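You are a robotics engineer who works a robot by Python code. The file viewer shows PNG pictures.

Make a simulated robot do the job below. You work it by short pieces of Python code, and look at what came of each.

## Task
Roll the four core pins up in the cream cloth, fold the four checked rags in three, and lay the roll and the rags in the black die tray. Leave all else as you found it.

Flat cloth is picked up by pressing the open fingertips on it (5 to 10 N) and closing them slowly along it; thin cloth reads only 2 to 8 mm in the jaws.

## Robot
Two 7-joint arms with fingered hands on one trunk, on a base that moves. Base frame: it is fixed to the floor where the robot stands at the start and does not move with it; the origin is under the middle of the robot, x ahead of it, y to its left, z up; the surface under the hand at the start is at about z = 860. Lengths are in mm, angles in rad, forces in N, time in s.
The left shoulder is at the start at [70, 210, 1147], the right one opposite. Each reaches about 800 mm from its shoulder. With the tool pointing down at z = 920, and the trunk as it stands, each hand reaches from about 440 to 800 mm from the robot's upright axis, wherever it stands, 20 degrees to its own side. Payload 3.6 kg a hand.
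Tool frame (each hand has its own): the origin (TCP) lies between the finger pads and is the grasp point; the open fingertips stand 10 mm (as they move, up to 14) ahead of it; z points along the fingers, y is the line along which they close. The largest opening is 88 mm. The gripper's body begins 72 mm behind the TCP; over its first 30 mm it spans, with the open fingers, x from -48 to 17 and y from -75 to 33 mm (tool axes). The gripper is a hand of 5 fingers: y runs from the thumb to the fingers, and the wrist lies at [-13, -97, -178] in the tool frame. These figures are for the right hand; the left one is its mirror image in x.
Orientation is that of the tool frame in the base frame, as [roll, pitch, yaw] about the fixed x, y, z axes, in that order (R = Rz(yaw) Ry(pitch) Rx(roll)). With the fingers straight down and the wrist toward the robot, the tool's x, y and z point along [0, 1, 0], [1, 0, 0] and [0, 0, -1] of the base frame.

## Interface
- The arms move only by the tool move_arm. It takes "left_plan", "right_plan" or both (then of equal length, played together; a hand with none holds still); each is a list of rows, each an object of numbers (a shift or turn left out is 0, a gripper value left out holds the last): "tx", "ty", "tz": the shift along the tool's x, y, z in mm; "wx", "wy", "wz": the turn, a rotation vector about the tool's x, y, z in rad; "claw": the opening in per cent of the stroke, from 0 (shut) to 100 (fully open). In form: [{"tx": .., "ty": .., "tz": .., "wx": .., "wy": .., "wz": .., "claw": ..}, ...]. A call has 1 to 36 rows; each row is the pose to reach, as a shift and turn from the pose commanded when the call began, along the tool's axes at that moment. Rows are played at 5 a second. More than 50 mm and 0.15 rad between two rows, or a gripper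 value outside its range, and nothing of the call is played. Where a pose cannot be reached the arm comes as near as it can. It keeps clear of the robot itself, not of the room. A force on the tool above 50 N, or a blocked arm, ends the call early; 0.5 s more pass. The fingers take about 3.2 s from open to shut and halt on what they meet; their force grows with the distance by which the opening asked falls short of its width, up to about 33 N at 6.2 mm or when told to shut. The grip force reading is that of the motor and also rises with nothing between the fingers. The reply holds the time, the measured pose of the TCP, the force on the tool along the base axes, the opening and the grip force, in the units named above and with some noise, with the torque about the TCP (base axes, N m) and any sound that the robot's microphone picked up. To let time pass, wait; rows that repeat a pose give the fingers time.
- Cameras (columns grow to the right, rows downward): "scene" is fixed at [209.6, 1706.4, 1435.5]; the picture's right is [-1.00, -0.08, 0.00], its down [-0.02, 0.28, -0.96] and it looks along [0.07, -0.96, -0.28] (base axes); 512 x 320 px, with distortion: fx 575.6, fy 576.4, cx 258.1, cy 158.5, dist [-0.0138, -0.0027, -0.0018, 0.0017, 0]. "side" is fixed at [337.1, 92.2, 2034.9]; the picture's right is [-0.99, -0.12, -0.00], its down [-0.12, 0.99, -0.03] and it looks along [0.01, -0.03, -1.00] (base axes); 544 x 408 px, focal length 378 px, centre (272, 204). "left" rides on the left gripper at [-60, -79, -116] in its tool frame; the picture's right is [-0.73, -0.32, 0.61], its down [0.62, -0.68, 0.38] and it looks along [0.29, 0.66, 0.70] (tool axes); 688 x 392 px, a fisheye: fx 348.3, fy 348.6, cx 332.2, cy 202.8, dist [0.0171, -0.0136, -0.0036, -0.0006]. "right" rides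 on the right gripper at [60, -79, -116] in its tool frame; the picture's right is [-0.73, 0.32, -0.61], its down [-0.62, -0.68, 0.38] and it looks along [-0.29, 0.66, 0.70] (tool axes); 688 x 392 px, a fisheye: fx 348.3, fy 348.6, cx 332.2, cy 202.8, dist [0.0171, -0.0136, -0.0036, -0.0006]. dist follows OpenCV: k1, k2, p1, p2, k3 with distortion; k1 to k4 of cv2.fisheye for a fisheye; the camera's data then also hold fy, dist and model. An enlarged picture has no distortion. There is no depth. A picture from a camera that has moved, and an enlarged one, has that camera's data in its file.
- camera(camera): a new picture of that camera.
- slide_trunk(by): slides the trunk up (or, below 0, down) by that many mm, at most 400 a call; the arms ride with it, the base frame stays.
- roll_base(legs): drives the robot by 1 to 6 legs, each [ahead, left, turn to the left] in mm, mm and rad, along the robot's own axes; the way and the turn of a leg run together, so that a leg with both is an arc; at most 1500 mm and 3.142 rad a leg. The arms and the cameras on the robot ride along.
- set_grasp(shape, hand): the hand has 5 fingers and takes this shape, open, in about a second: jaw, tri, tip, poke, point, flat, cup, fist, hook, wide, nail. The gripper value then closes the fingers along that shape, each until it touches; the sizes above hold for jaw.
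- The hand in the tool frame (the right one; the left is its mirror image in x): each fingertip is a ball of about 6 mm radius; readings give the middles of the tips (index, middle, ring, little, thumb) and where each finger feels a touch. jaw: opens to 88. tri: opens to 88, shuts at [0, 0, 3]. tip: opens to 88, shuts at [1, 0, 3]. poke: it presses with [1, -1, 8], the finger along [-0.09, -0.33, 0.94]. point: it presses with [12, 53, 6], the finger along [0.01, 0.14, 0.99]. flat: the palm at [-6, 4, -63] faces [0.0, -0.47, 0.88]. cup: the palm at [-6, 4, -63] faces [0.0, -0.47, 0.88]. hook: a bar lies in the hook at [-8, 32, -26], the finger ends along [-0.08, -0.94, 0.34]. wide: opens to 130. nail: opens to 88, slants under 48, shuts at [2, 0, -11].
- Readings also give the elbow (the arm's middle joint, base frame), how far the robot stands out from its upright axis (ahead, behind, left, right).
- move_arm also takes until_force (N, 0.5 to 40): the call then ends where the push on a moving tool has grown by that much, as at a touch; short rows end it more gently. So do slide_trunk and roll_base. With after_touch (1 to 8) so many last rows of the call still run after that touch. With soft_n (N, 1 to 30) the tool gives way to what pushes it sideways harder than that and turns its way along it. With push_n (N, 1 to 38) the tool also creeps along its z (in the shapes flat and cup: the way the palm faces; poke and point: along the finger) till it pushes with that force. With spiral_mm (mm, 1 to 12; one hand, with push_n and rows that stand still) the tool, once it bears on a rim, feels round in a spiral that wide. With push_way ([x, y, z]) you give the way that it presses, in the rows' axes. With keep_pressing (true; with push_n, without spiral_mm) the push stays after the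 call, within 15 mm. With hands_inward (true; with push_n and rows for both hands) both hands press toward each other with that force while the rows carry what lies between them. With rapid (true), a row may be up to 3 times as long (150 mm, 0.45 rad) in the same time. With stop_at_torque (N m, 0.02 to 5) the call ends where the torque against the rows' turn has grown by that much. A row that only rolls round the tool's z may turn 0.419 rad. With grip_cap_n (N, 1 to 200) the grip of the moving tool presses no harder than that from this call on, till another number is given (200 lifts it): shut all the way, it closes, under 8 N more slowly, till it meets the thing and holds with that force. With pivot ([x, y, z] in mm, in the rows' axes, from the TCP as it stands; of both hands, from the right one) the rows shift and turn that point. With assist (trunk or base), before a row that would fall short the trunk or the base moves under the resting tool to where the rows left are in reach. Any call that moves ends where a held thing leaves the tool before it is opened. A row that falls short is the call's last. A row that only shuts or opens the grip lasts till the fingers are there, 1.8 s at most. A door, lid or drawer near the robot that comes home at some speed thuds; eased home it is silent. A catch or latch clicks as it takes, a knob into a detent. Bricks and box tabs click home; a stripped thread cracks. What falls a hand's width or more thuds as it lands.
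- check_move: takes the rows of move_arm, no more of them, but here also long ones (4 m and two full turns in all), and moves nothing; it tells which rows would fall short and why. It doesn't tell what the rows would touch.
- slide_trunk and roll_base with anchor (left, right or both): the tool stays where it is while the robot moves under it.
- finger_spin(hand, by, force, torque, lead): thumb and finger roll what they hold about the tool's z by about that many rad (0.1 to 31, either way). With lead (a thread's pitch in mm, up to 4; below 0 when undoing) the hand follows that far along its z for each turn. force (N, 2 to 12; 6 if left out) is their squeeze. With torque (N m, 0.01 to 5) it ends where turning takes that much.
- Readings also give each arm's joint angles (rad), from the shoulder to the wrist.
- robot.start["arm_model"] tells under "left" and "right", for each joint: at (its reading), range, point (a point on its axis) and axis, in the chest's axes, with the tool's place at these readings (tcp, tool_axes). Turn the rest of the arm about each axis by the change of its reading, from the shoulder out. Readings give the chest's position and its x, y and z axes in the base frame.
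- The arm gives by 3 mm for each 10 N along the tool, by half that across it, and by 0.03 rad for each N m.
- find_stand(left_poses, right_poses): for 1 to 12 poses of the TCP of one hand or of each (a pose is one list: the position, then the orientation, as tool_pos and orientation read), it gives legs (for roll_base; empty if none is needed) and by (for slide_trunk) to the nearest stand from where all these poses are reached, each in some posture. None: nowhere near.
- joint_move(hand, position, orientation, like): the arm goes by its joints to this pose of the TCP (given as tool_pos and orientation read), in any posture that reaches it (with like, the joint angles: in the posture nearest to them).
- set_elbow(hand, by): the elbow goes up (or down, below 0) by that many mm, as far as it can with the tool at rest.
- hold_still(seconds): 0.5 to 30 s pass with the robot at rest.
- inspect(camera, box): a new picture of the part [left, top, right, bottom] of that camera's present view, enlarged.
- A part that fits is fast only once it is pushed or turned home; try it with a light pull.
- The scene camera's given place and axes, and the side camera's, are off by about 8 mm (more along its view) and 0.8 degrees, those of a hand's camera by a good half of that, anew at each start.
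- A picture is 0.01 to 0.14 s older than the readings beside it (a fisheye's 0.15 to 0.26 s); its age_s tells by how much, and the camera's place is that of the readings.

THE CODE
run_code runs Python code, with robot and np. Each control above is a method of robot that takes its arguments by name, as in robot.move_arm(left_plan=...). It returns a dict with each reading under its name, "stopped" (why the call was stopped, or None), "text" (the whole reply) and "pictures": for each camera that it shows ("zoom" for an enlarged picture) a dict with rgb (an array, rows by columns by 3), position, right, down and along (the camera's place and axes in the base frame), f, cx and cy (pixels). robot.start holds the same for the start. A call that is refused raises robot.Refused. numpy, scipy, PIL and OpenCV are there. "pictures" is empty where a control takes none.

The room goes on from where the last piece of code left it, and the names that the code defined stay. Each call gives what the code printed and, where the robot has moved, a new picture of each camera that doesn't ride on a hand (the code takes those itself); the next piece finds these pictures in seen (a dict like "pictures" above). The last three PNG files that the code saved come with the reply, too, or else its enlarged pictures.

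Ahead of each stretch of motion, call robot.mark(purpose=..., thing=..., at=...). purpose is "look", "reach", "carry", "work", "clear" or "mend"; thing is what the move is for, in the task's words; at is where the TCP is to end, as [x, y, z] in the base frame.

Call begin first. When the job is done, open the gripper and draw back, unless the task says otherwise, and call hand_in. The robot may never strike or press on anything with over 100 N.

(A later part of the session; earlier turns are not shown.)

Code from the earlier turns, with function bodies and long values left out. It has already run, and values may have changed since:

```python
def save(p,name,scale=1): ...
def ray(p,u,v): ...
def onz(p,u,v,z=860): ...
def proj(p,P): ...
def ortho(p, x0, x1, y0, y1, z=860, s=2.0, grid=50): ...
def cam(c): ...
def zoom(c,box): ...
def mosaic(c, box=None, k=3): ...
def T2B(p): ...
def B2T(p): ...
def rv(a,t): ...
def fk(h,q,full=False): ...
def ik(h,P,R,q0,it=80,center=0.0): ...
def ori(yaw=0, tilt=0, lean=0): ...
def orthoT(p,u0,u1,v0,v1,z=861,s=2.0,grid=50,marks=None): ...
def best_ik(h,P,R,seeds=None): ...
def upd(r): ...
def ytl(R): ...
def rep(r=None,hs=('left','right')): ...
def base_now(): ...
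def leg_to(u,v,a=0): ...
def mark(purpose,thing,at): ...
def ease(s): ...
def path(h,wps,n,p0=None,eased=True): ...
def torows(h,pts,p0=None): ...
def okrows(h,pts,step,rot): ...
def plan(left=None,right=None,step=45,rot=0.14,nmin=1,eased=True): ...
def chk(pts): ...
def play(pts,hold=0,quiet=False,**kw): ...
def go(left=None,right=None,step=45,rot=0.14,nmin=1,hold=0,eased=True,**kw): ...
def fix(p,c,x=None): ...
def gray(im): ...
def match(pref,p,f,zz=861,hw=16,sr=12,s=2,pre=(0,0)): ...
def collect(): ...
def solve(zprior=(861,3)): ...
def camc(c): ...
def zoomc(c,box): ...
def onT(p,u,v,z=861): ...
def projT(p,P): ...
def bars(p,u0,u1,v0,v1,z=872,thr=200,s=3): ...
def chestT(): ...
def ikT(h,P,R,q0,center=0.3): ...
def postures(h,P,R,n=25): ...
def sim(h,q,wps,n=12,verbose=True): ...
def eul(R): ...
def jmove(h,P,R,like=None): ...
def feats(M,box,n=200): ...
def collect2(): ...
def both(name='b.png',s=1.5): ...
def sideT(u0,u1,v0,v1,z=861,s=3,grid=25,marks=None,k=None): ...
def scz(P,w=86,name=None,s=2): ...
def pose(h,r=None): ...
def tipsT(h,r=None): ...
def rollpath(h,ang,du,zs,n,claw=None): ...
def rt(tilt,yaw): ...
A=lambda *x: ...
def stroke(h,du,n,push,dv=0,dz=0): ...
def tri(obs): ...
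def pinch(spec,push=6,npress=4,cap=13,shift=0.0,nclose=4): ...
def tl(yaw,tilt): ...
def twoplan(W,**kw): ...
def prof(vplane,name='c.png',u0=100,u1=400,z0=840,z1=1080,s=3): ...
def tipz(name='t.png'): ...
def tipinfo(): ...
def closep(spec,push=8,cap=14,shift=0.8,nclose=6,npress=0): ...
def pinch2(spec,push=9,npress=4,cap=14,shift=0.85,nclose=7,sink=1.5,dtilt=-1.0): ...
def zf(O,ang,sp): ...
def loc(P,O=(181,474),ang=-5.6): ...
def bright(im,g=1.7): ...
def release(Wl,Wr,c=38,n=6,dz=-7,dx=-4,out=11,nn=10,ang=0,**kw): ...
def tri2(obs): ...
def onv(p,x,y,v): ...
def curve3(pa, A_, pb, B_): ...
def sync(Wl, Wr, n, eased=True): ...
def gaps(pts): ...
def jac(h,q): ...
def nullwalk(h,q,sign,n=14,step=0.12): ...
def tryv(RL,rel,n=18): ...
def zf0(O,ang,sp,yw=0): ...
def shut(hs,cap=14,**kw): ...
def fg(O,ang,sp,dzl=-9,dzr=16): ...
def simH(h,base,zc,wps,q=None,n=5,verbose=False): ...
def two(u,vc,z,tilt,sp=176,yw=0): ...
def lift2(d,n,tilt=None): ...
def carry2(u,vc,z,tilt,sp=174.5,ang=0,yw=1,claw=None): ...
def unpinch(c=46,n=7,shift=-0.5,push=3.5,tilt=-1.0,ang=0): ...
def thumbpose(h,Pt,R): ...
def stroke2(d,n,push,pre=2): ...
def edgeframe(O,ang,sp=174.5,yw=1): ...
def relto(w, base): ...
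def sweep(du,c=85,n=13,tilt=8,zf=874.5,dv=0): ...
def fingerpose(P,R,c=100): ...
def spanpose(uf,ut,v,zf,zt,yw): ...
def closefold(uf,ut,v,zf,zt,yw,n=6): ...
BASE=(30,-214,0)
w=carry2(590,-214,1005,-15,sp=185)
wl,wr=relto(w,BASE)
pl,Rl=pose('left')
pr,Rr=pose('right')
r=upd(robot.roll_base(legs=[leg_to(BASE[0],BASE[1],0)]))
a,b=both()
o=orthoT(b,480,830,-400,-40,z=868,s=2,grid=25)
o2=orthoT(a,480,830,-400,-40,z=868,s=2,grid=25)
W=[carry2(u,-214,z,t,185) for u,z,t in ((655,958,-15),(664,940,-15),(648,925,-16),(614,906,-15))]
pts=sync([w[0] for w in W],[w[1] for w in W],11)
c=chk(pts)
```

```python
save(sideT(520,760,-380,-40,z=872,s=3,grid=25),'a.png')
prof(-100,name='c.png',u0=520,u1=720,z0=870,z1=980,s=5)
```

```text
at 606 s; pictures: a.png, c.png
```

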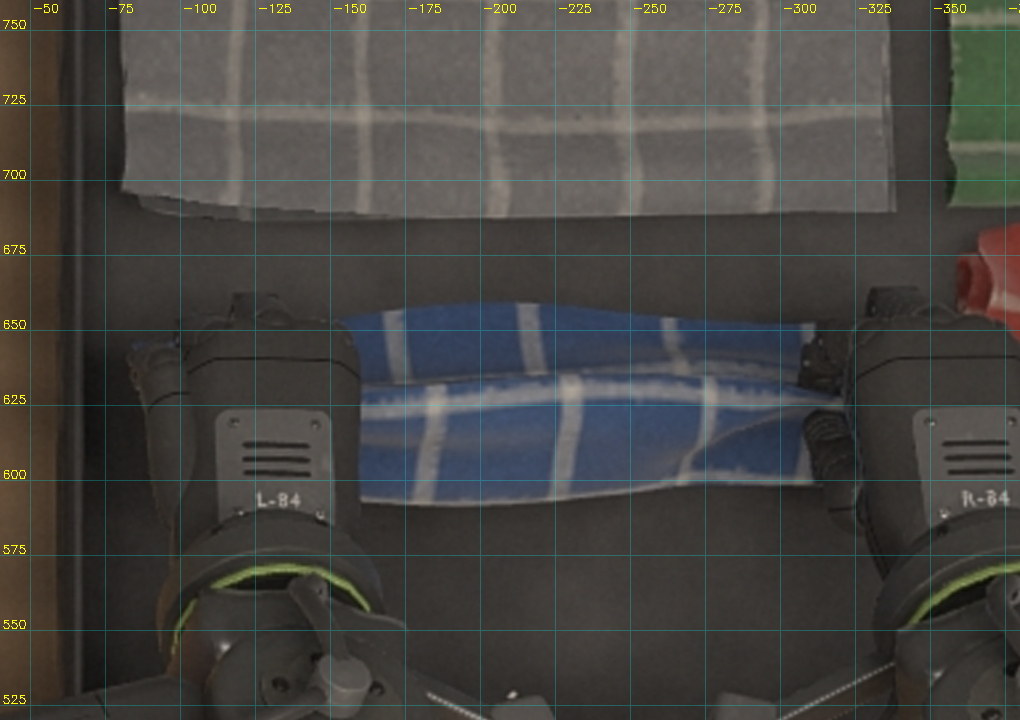

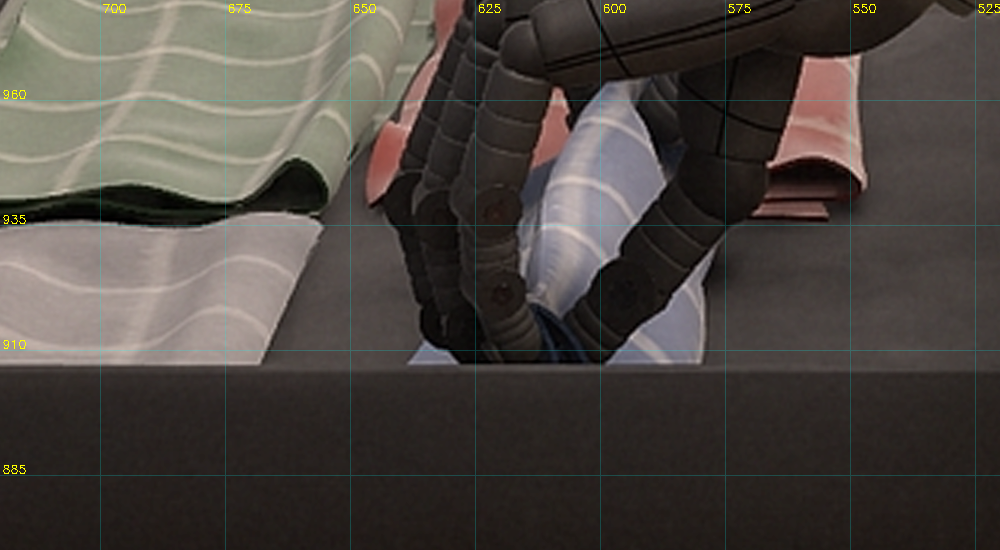

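```python
W=[carry2(u,-214,z,t,185) for u,z,t in ((597,896,-12),(590,887,-7),(594,879,-2))]
pts=sync([w[0] for w in W],[w[1] for w in W],7)
c=chk(pts)
if 'every row' in c['text']:
    play(pts)
    both(); save(sideT(520,760,-380,-40,z=872,s=3,grid=25),'a.png')
```

```text
check: every row is in reach
left fingertips at the last pose, as now bent (base frame): [[615.0, -56.0, 875.0], [611.0, -43.0, 876.0], [606.0, -28.0, 879.0], [605.0, -16.0, 890.0], [600.0, -55.0, 878.0]]
right fingertips at the last pose, as now bent (base frame): [[636.0, -228.0, 876.0], [636.0, -243.0, 877.0], [633.0, -259.0, 880.0], [635.0, -271.0, 890.0], [621.0, -233.0, 878.0]]
t 607.7 stopped: None
  left [ 592.9 -122.9  879.9] ytl [-0.7 -2.1 -0.3] F [-1.2 -0.3  4.5] w 3.8 gf 13.7 q [1.57, 0.52, -2.03, 1.74, 0.71, -1.0, 1.62]
  right [ 593.2 -306.6  879.4] ytl [ 1.  -2.1  0.1] F [-0.5  0.6  3.7] w 6.3 gf 14.2 q [1.66, 0.49, -2.15, 1.74, 0.73, -0.94, 1.7]
  | left joints allow a turn about the tool's z of: [0.698, -1.571] | right joints allow a turn about the tool's z of: [1.571, -0.698] | stops so far: 1
at 608 s; pictures: scene, side, b.png, a.png
```

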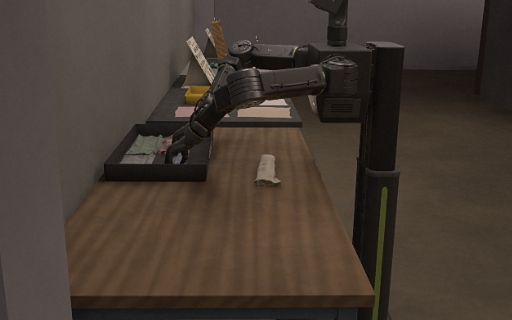

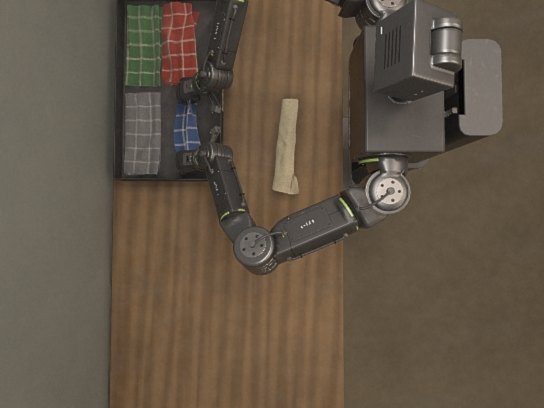

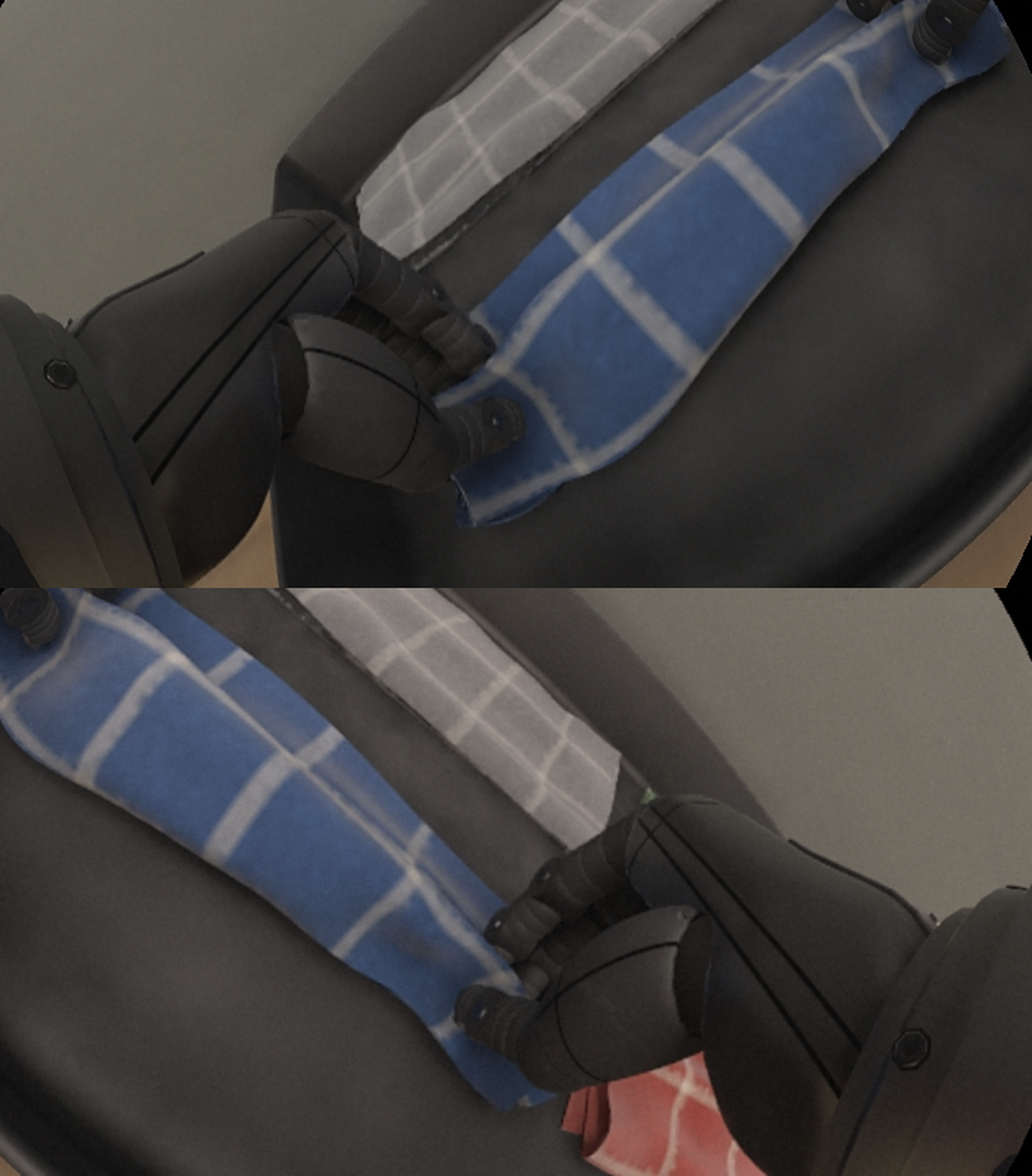

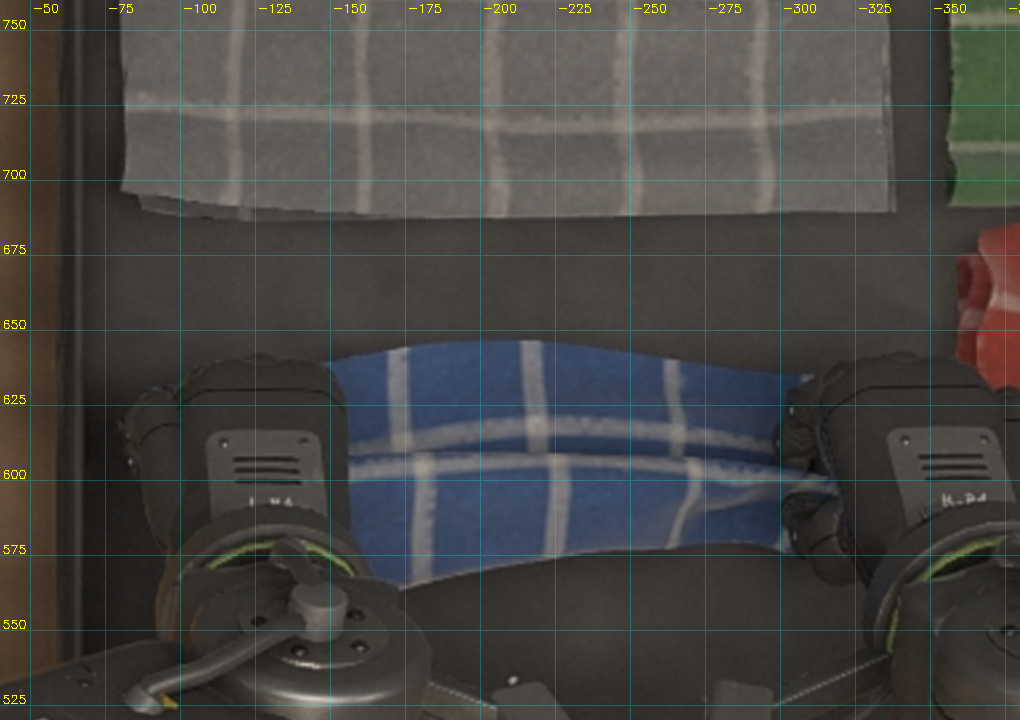

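```python
mark('work','blue checked rag',(600,-214,882))
pts=sweep(42,c=85,n=14,tilt=8,zf=874)
c=chk(pts)
if 'every row' in c['text']:
    play(pts)
    print(tipsT('left'),tipsT('right'))
    both(); save(sideT(520,760,-380,-40,z=872,s=3,grid=25),'a.png')
    prof(-300,name='c.png',u0=500,u1=760,z0=850,z1=980,s=4)
```

```text
check: every row is in reach
left fingertips at the last pose, as now bent (base frame): [[620.0, -55.0, 877.0], [617.0, -41.0, 878.0], [612.0, -28.0, 882.0], [613.0, -15.0, 892.0], [606.0, -54.0, 882.0]]
right fingertips at the last pose, as now bent (base frame): [[641.0, -228.0, 877.0], [642.0, -243.0, 879.0], [639.0, -259.0, 882.0], [643.0, -270.0, 892.0], [628.0, -233.0, 884.0]]
t 612.9 stopped: None
  left [ 599.7 -121.4  882. ] ytl [-1.1  7.5 -0.2] F [-0.2 -0.9  3.7] w 77.4 gf 0.1 q [1.59, 0.48, -2.01, 1.59, 1.03, -0.96, 1.36]
  right [ 600.3 -306.9  882.8] ytl [1.  7.6 0. ] F [-0.7  0.9  4.7] w 77.5 gf 0.1 q [1.68, 0.45, -2.13, 1.59, 1.07, -0.89, 1.42]
  | left joints allow a turn about the tool's z of: [1.745, -1.396] | right joints allow a turn about the tool's z of: [1.396, -0.524] | stops so far: 1
[[ 641.8 -127.2  874.1]
 [ 646.6 -112.7  874.3]
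 [ 643.1  -98.7  877.6]
 [ 644.4  -86.7  890.9]
 [ 555.5 -121.2  886.3]] [[ 642.  -300.9  875.8]
 [ 647.  -315.   875.7]
 [ 644.2 -328.8  879. ]
 [ 645.2 -342.3  892.9]
 [ 555.5 -308.   887.9]]
at 613 s; pictures: scene, side, b.png, a.png, c.png
```

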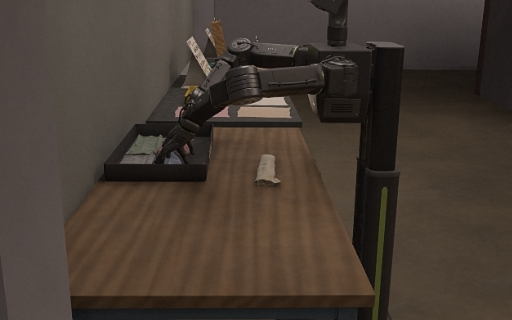

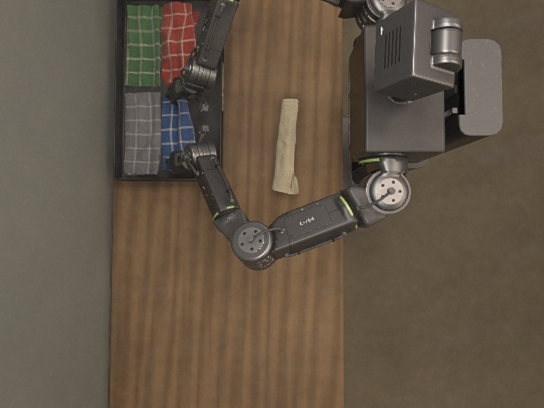

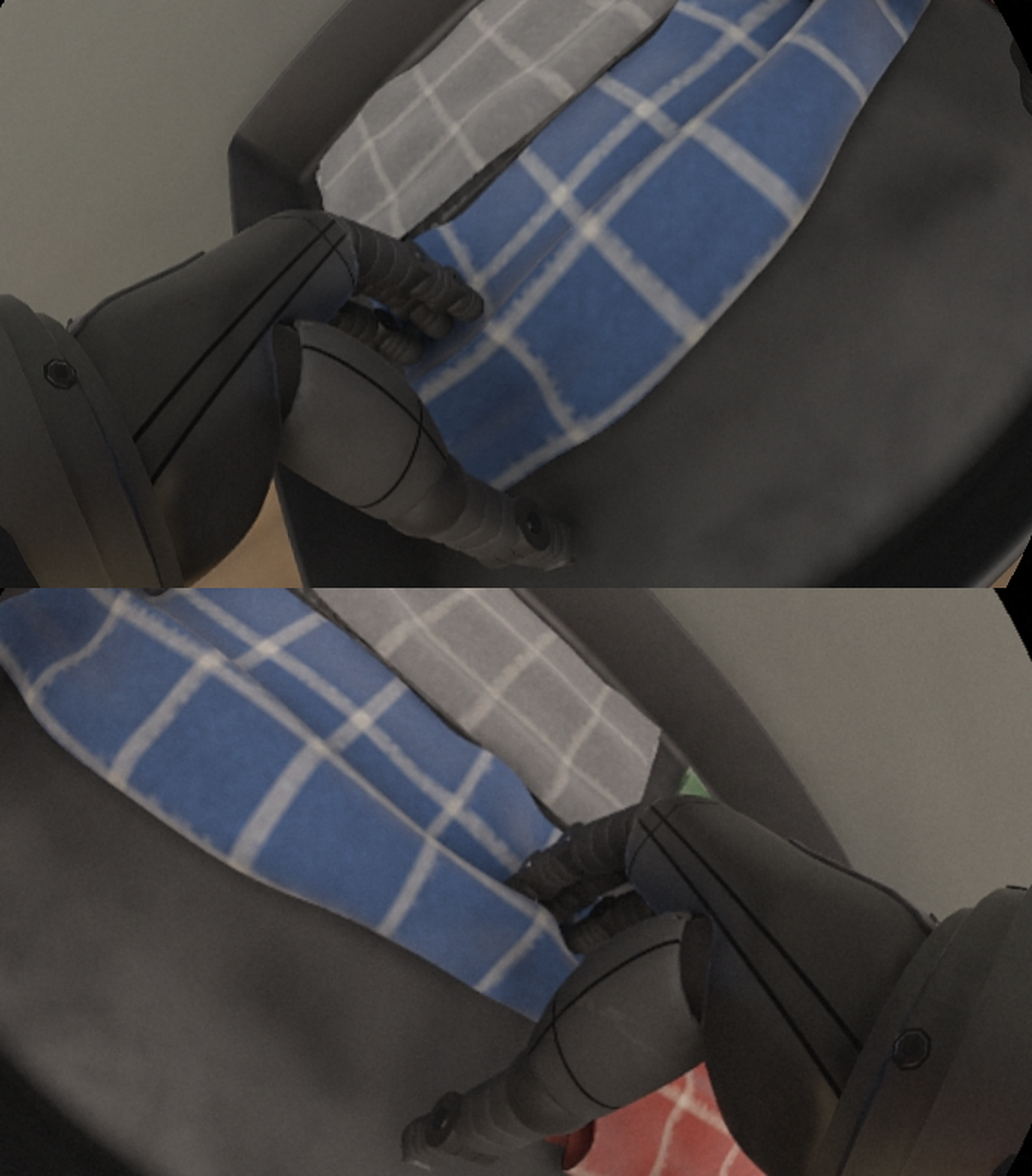

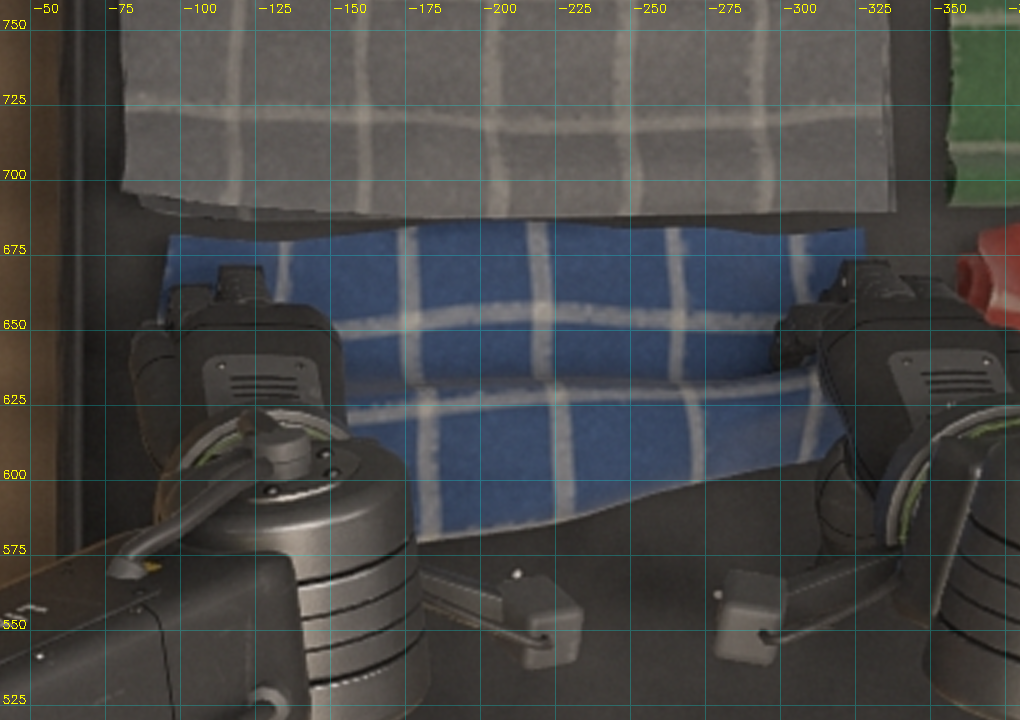

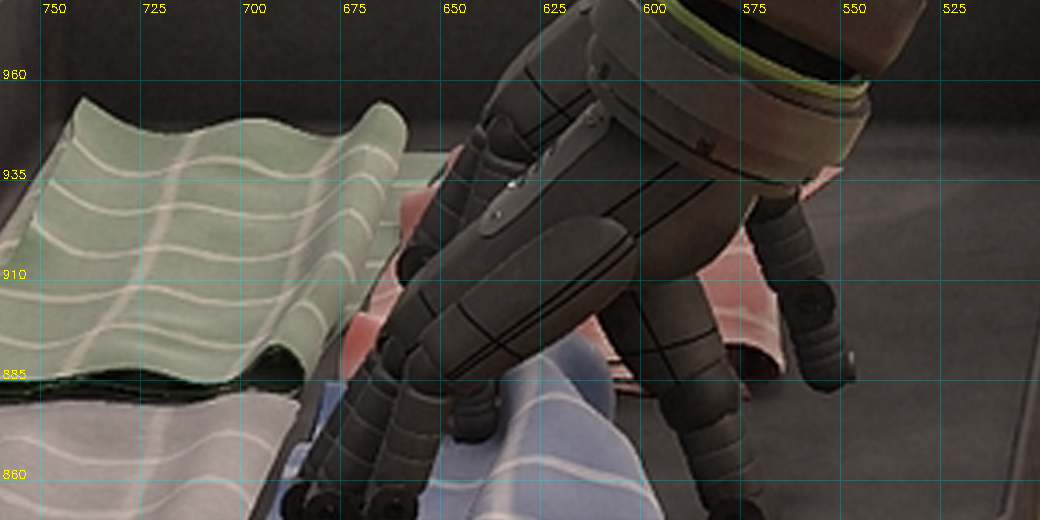

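```python
zl=zoomc('left',[440,0,688,190]); save(zl['rgb'],'d.png',1.2)
zr=zoomc('right',[200,110,440,350]); save(zr['rgb'],'e.png',1.2)
prof(-330,name='c.png',u0=570,u1=700,z0=845,z1=915,s=7)
```

```text
at 613 s; pictures: d.png, e.png, c.png
```

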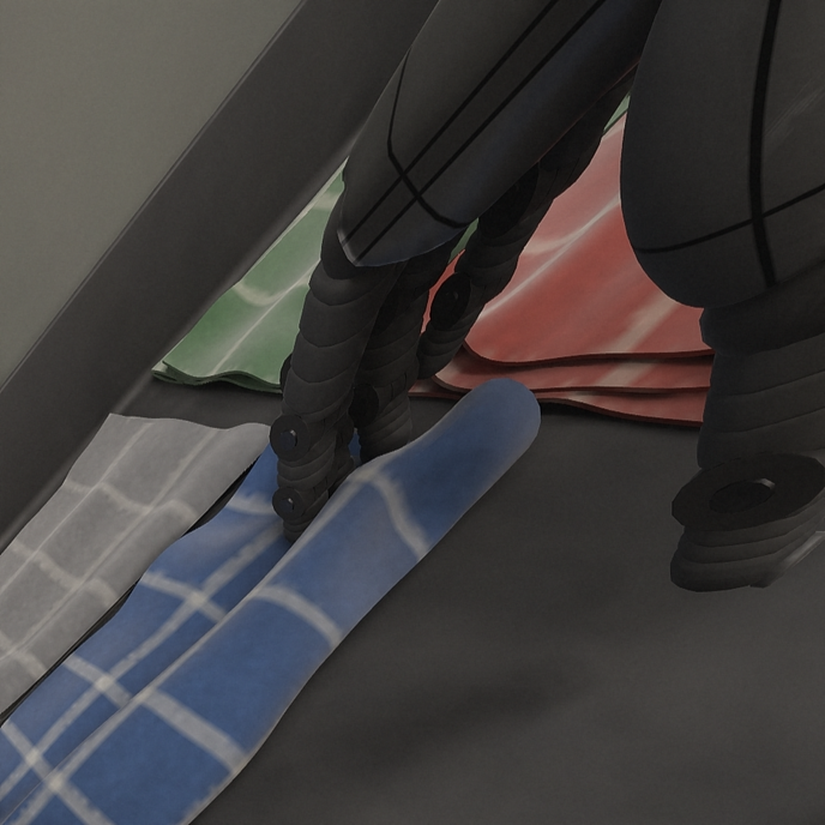

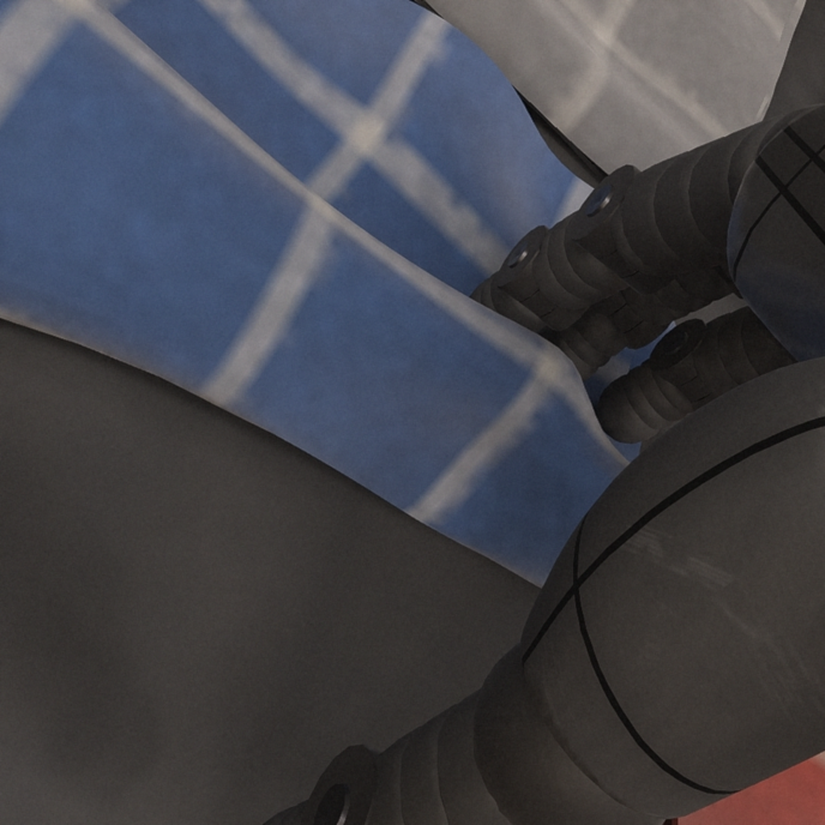

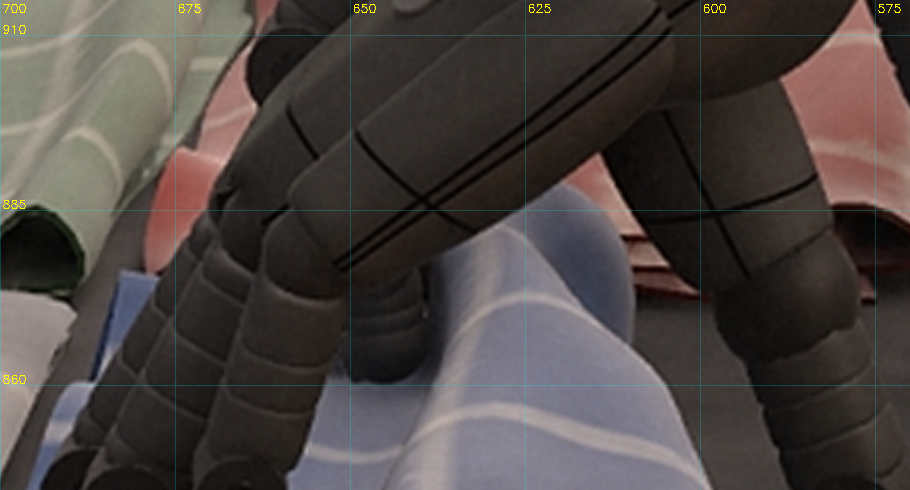

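```python
def thumb_at(Pt,R,c): return A(*Pt)-R@A(0,-(7+0.43*c),3)
R1=ori(22,-18)
p,R=pose('right')
Pa=thumb_at((603,-250,900),R1,60); Pb=thumb_at((603,-250,876),R1,60)
wps=[(p+A(4,0,24),ori(5,2),75),(Pa,R1,60),(Pb,R1,60)]
pts=plan(right=wps,nmin=8)
full={'right':pts['right']+[(Pb+A(-30,0,-3),R1,60)]}
chk(full)
pl,Rl=pose('left'); cl=pl+Rl@A(-60,-79,-116)
print([round(float(np.linalg.norm(q[0]+q[1]@A(60,-79,-116)-cl))) for q in full['right']], Pa,Pb, len(pts['right']))
print([np.round(q[0]+q[1]@A(0,-(7+0.43*q[2]),3)) for q in full['right']])
```

```text
check: every row is in reach
right fingertips at the last pose, as now bent (base frame): [[659.0, -143.0, 896.0], [669.0, -154.0, 897.0], [673.0, -168.0, 899.0], [674.0, -182.0, 912.0], [589.0, -187.0, 870.0]]
[72, 77, 76, 65, 53, 50, 55, 63, 83] [ 631.1 -238.7  913. ] [ 631.1 -238.7  889. ] 8
[array([ 560., -309.,  897.]), array([ 566., -310.,  905.]), array([ 573., -304.,  905.]), array([ 583., -286.,  904.]), array([ 593., -266.,  903.]), array([ 600., -253.,  901.]), array([ 603., -250.,  898.]), array([ 603., -250.,  876.]), array([ 573., -250.,  873.])]
at 613 s; pictures: scene, side
```

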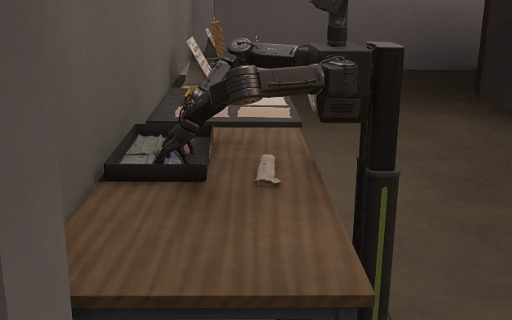

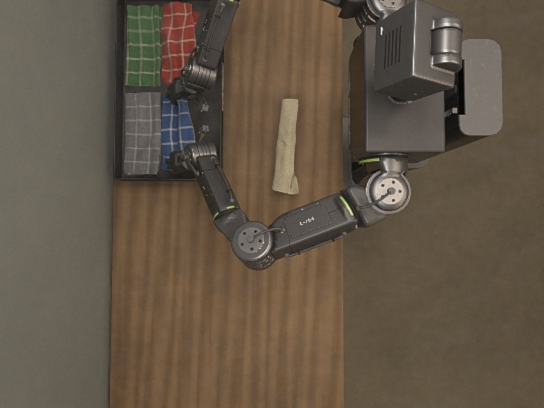

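```python
R1=ori(31,-18)
Pa=thumb_at((603,-250,900),R1,60); Pb=thumb_at((603,-250,876),R1,60)
wps=[(p+A(4,0,24),ori(8,2),75),(Pa,R1,60),(Pb,R1,60)]
pts=plan(right=wps,nmin=8)
full={'right':pts['right']+[(Pb+A(-30,0,-3),R1,60)]}
c=chk(full)
d=[round(float(np.linalg.norm(q[0]+q[1]@A(60,-79,-116)-cl))) for q in full['right']]; print(d)
if 'every row' in c['text'] and min(d)>58:
    mark('mend','blue checked rag',Pb+A(-28,0,0))
    play(pts)
    print(tipsT('right'))
    zl=zoomc('left',[400,0,688,230]); save(zl['rgb'],'d.png',1.0)
    both()
```

```text
check: every row is in reach
right fingertips at the last pose, as now bent (base frame): [[652.0, -134.0, 896.0], [664.0, -143.0, 897.0], [670.0, -156.0, 899.0], [673.0, -170.0, 912.0], [590.0, -189.0, 870.0]]
[73, 81, 84, 76, 66, 63, 69, 76, 94]
t 615.2 stopped: None
  right [ 628.9 -234.7  888.7] ytl [ 30.7 -17.5   0.2] F [0.3 0.4 0.6] w 52.0 gf 0.0 q [1.49, 0.49, -2.01, 1.61, 0.33, -0.55, 1.48]
  | right joints allow a turn about the tool's z of: [0.873, -1.92] | stops so far: 1
[[ 652.9 -214.6  896. ]
 [ 660.5 -225.8  895.8]
 [ 666.8 -238.3  898.4]
 [ 672.2 -249.7  908.2]
 [ 603.6 -250.5  875.6]]
at 615 s; pictures: scene, side, d.png, b.png
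```

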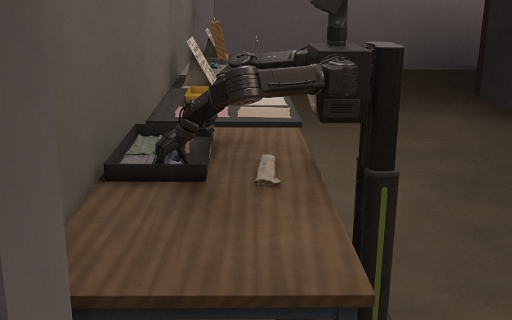

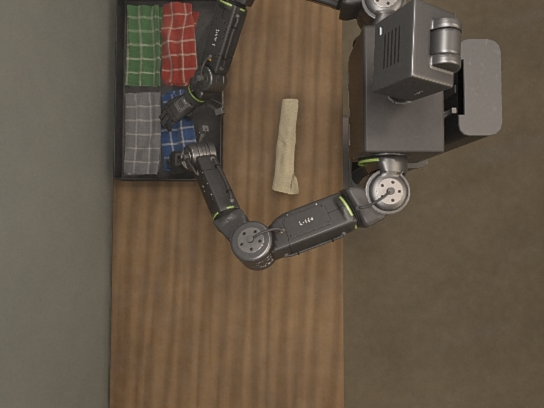

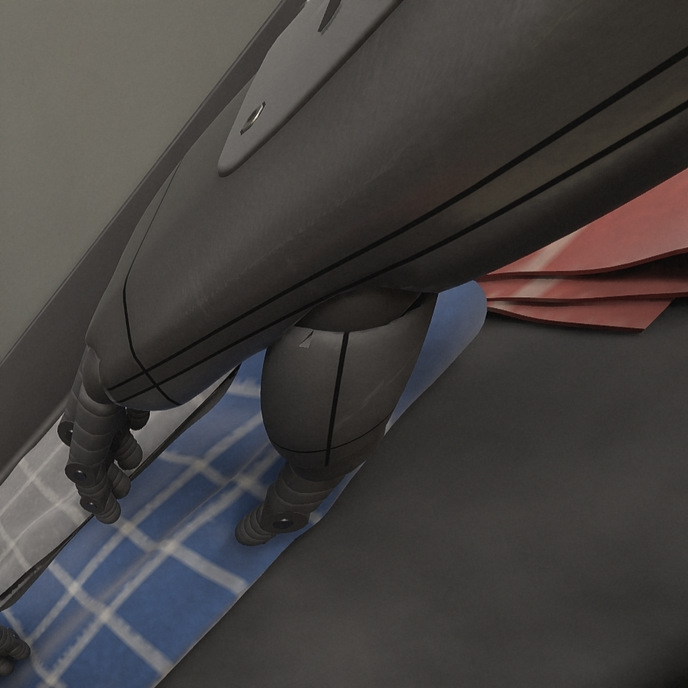

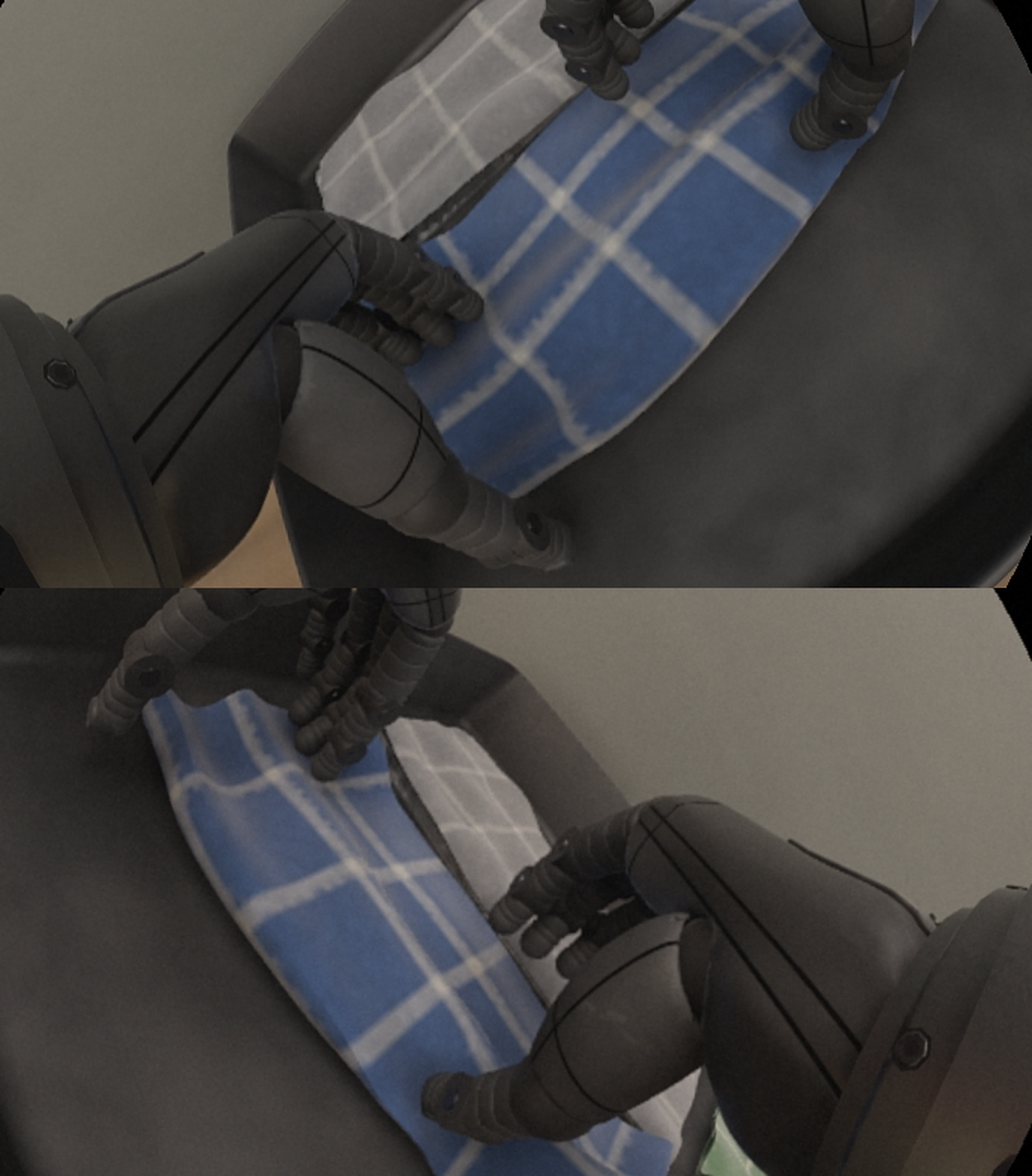

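```python
r=stroke2({'right':(-26,0,0)},6,4.5,pre=2)
print(tipsT('right'))
zl=zoomc('left',[400,0,688,230]); save(zl['rgb'],'d.png',1.0)
both(); save(sideT(520,760,-380,-40,z=872,s=3,grid=25),'a.png')
```

```text
t 617.5 stopped: None
  right [ 602.6 -234.8  883.8] ytl [ 30.7 -17.5   0.2] F [ 2.  -0.   4.8] w 52.6 gf 0.1 q [1.46, 0.54, -1.98, 1.72, 0.28, -0.63, 1.49]
  | right joints allow a turn about the tool's z of: [1.047, -2.443] | stops so far: 1
[[ 626.6 -214.7  893. ]
 [ 634.2 -225.9  892.8]
 [ 641.2 -237.9  895.6]
 [ 647.2 -250.1  905.1]
 [ 577.3 -250.6  872.6]]
at 618 s; pictures: scene, side, d.png, b.png, a.png
```

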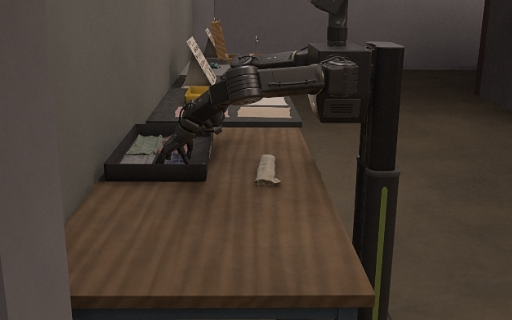

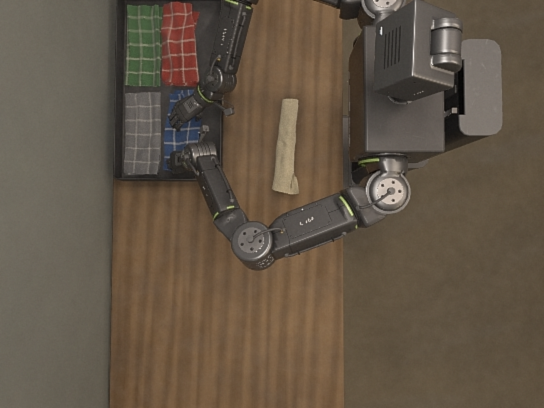

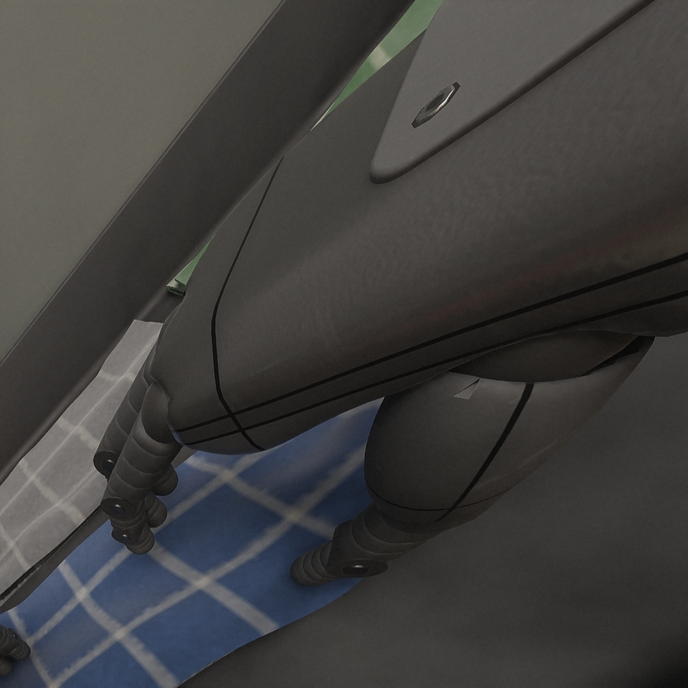

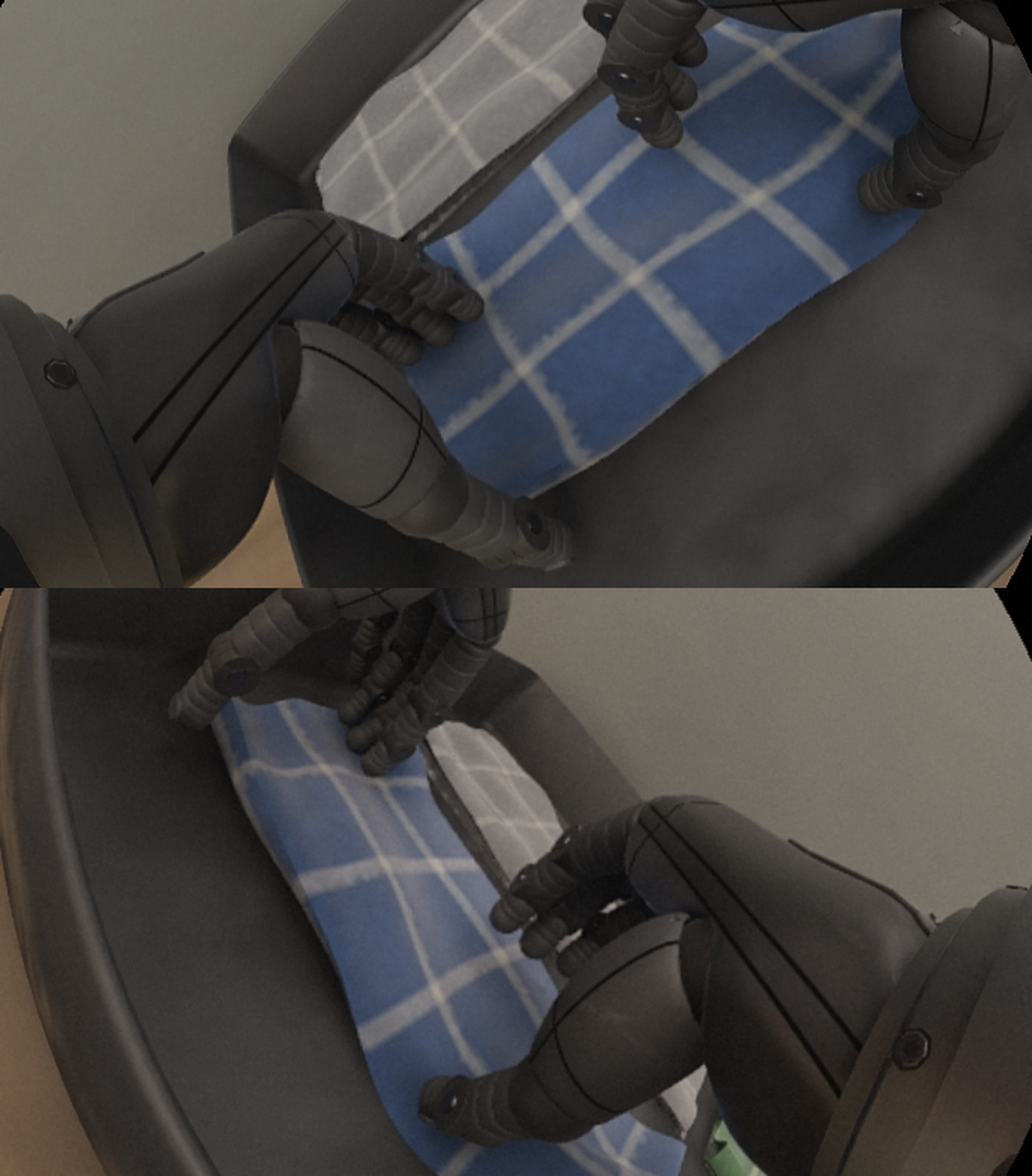

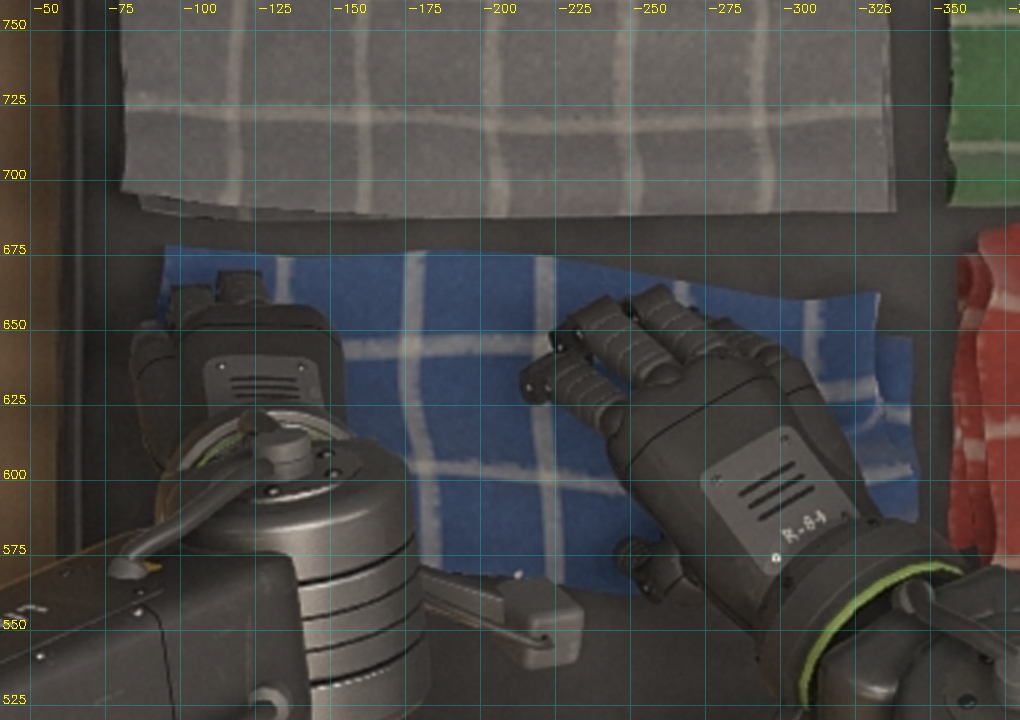

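```python
p,R=pose('right')
R2=rt(6,3)
P2=fingerpose((632,-312,912),R2,60)
wps=[(p+A(0,-3,22),ori(28,-15),60),(P2,R2,60)]
pts=plan(right=wps,nmin=6); c=chk(pts)
d=[round(float(np.linalg.norm(q[0]+q[1]@A(60,-79,-116)-cl))) for q in pts['right']]; print(d)
if 'every row' in c['text'] and min(d)>55:
    mark('mend','blue checked rag',P2)
    play(pts)
    zl=zoomc('left',[440,0,688,200]); save(zl['rgb'],'d.png',1.1)
    both(); save(sideT(520,760,-380,-40,z=872,s=3,grid=25),'a.png')
```

```text
check: every row is in reach
right fingertips at the last pose, as now bent (base frame): [[664.0, -232.0, 912.0], [666.0, -246.0, 912.0], [670.0, -259.0, 915.0], [675.0, -271.0, 924.0], [601.0, -247.0, 920.0]]
[77, 69, 66, 68, 76, 85]
t 619.6 stopped: None
  right [ 601.2 -314.   917.7] ytl [3.1 6.  0.4] F [0.6 0.9 0.6] w 52.0 gf 0.0 q [1.71, 0.53, -2.06, 1.67, 1.08, -0.94, 1.35]
  | right joints allow a turn about the tool's z of: [1.396, -1.92] | stops so far: 1
at 620 s; pictures: scene, side, d.png, b.png, a.png
```

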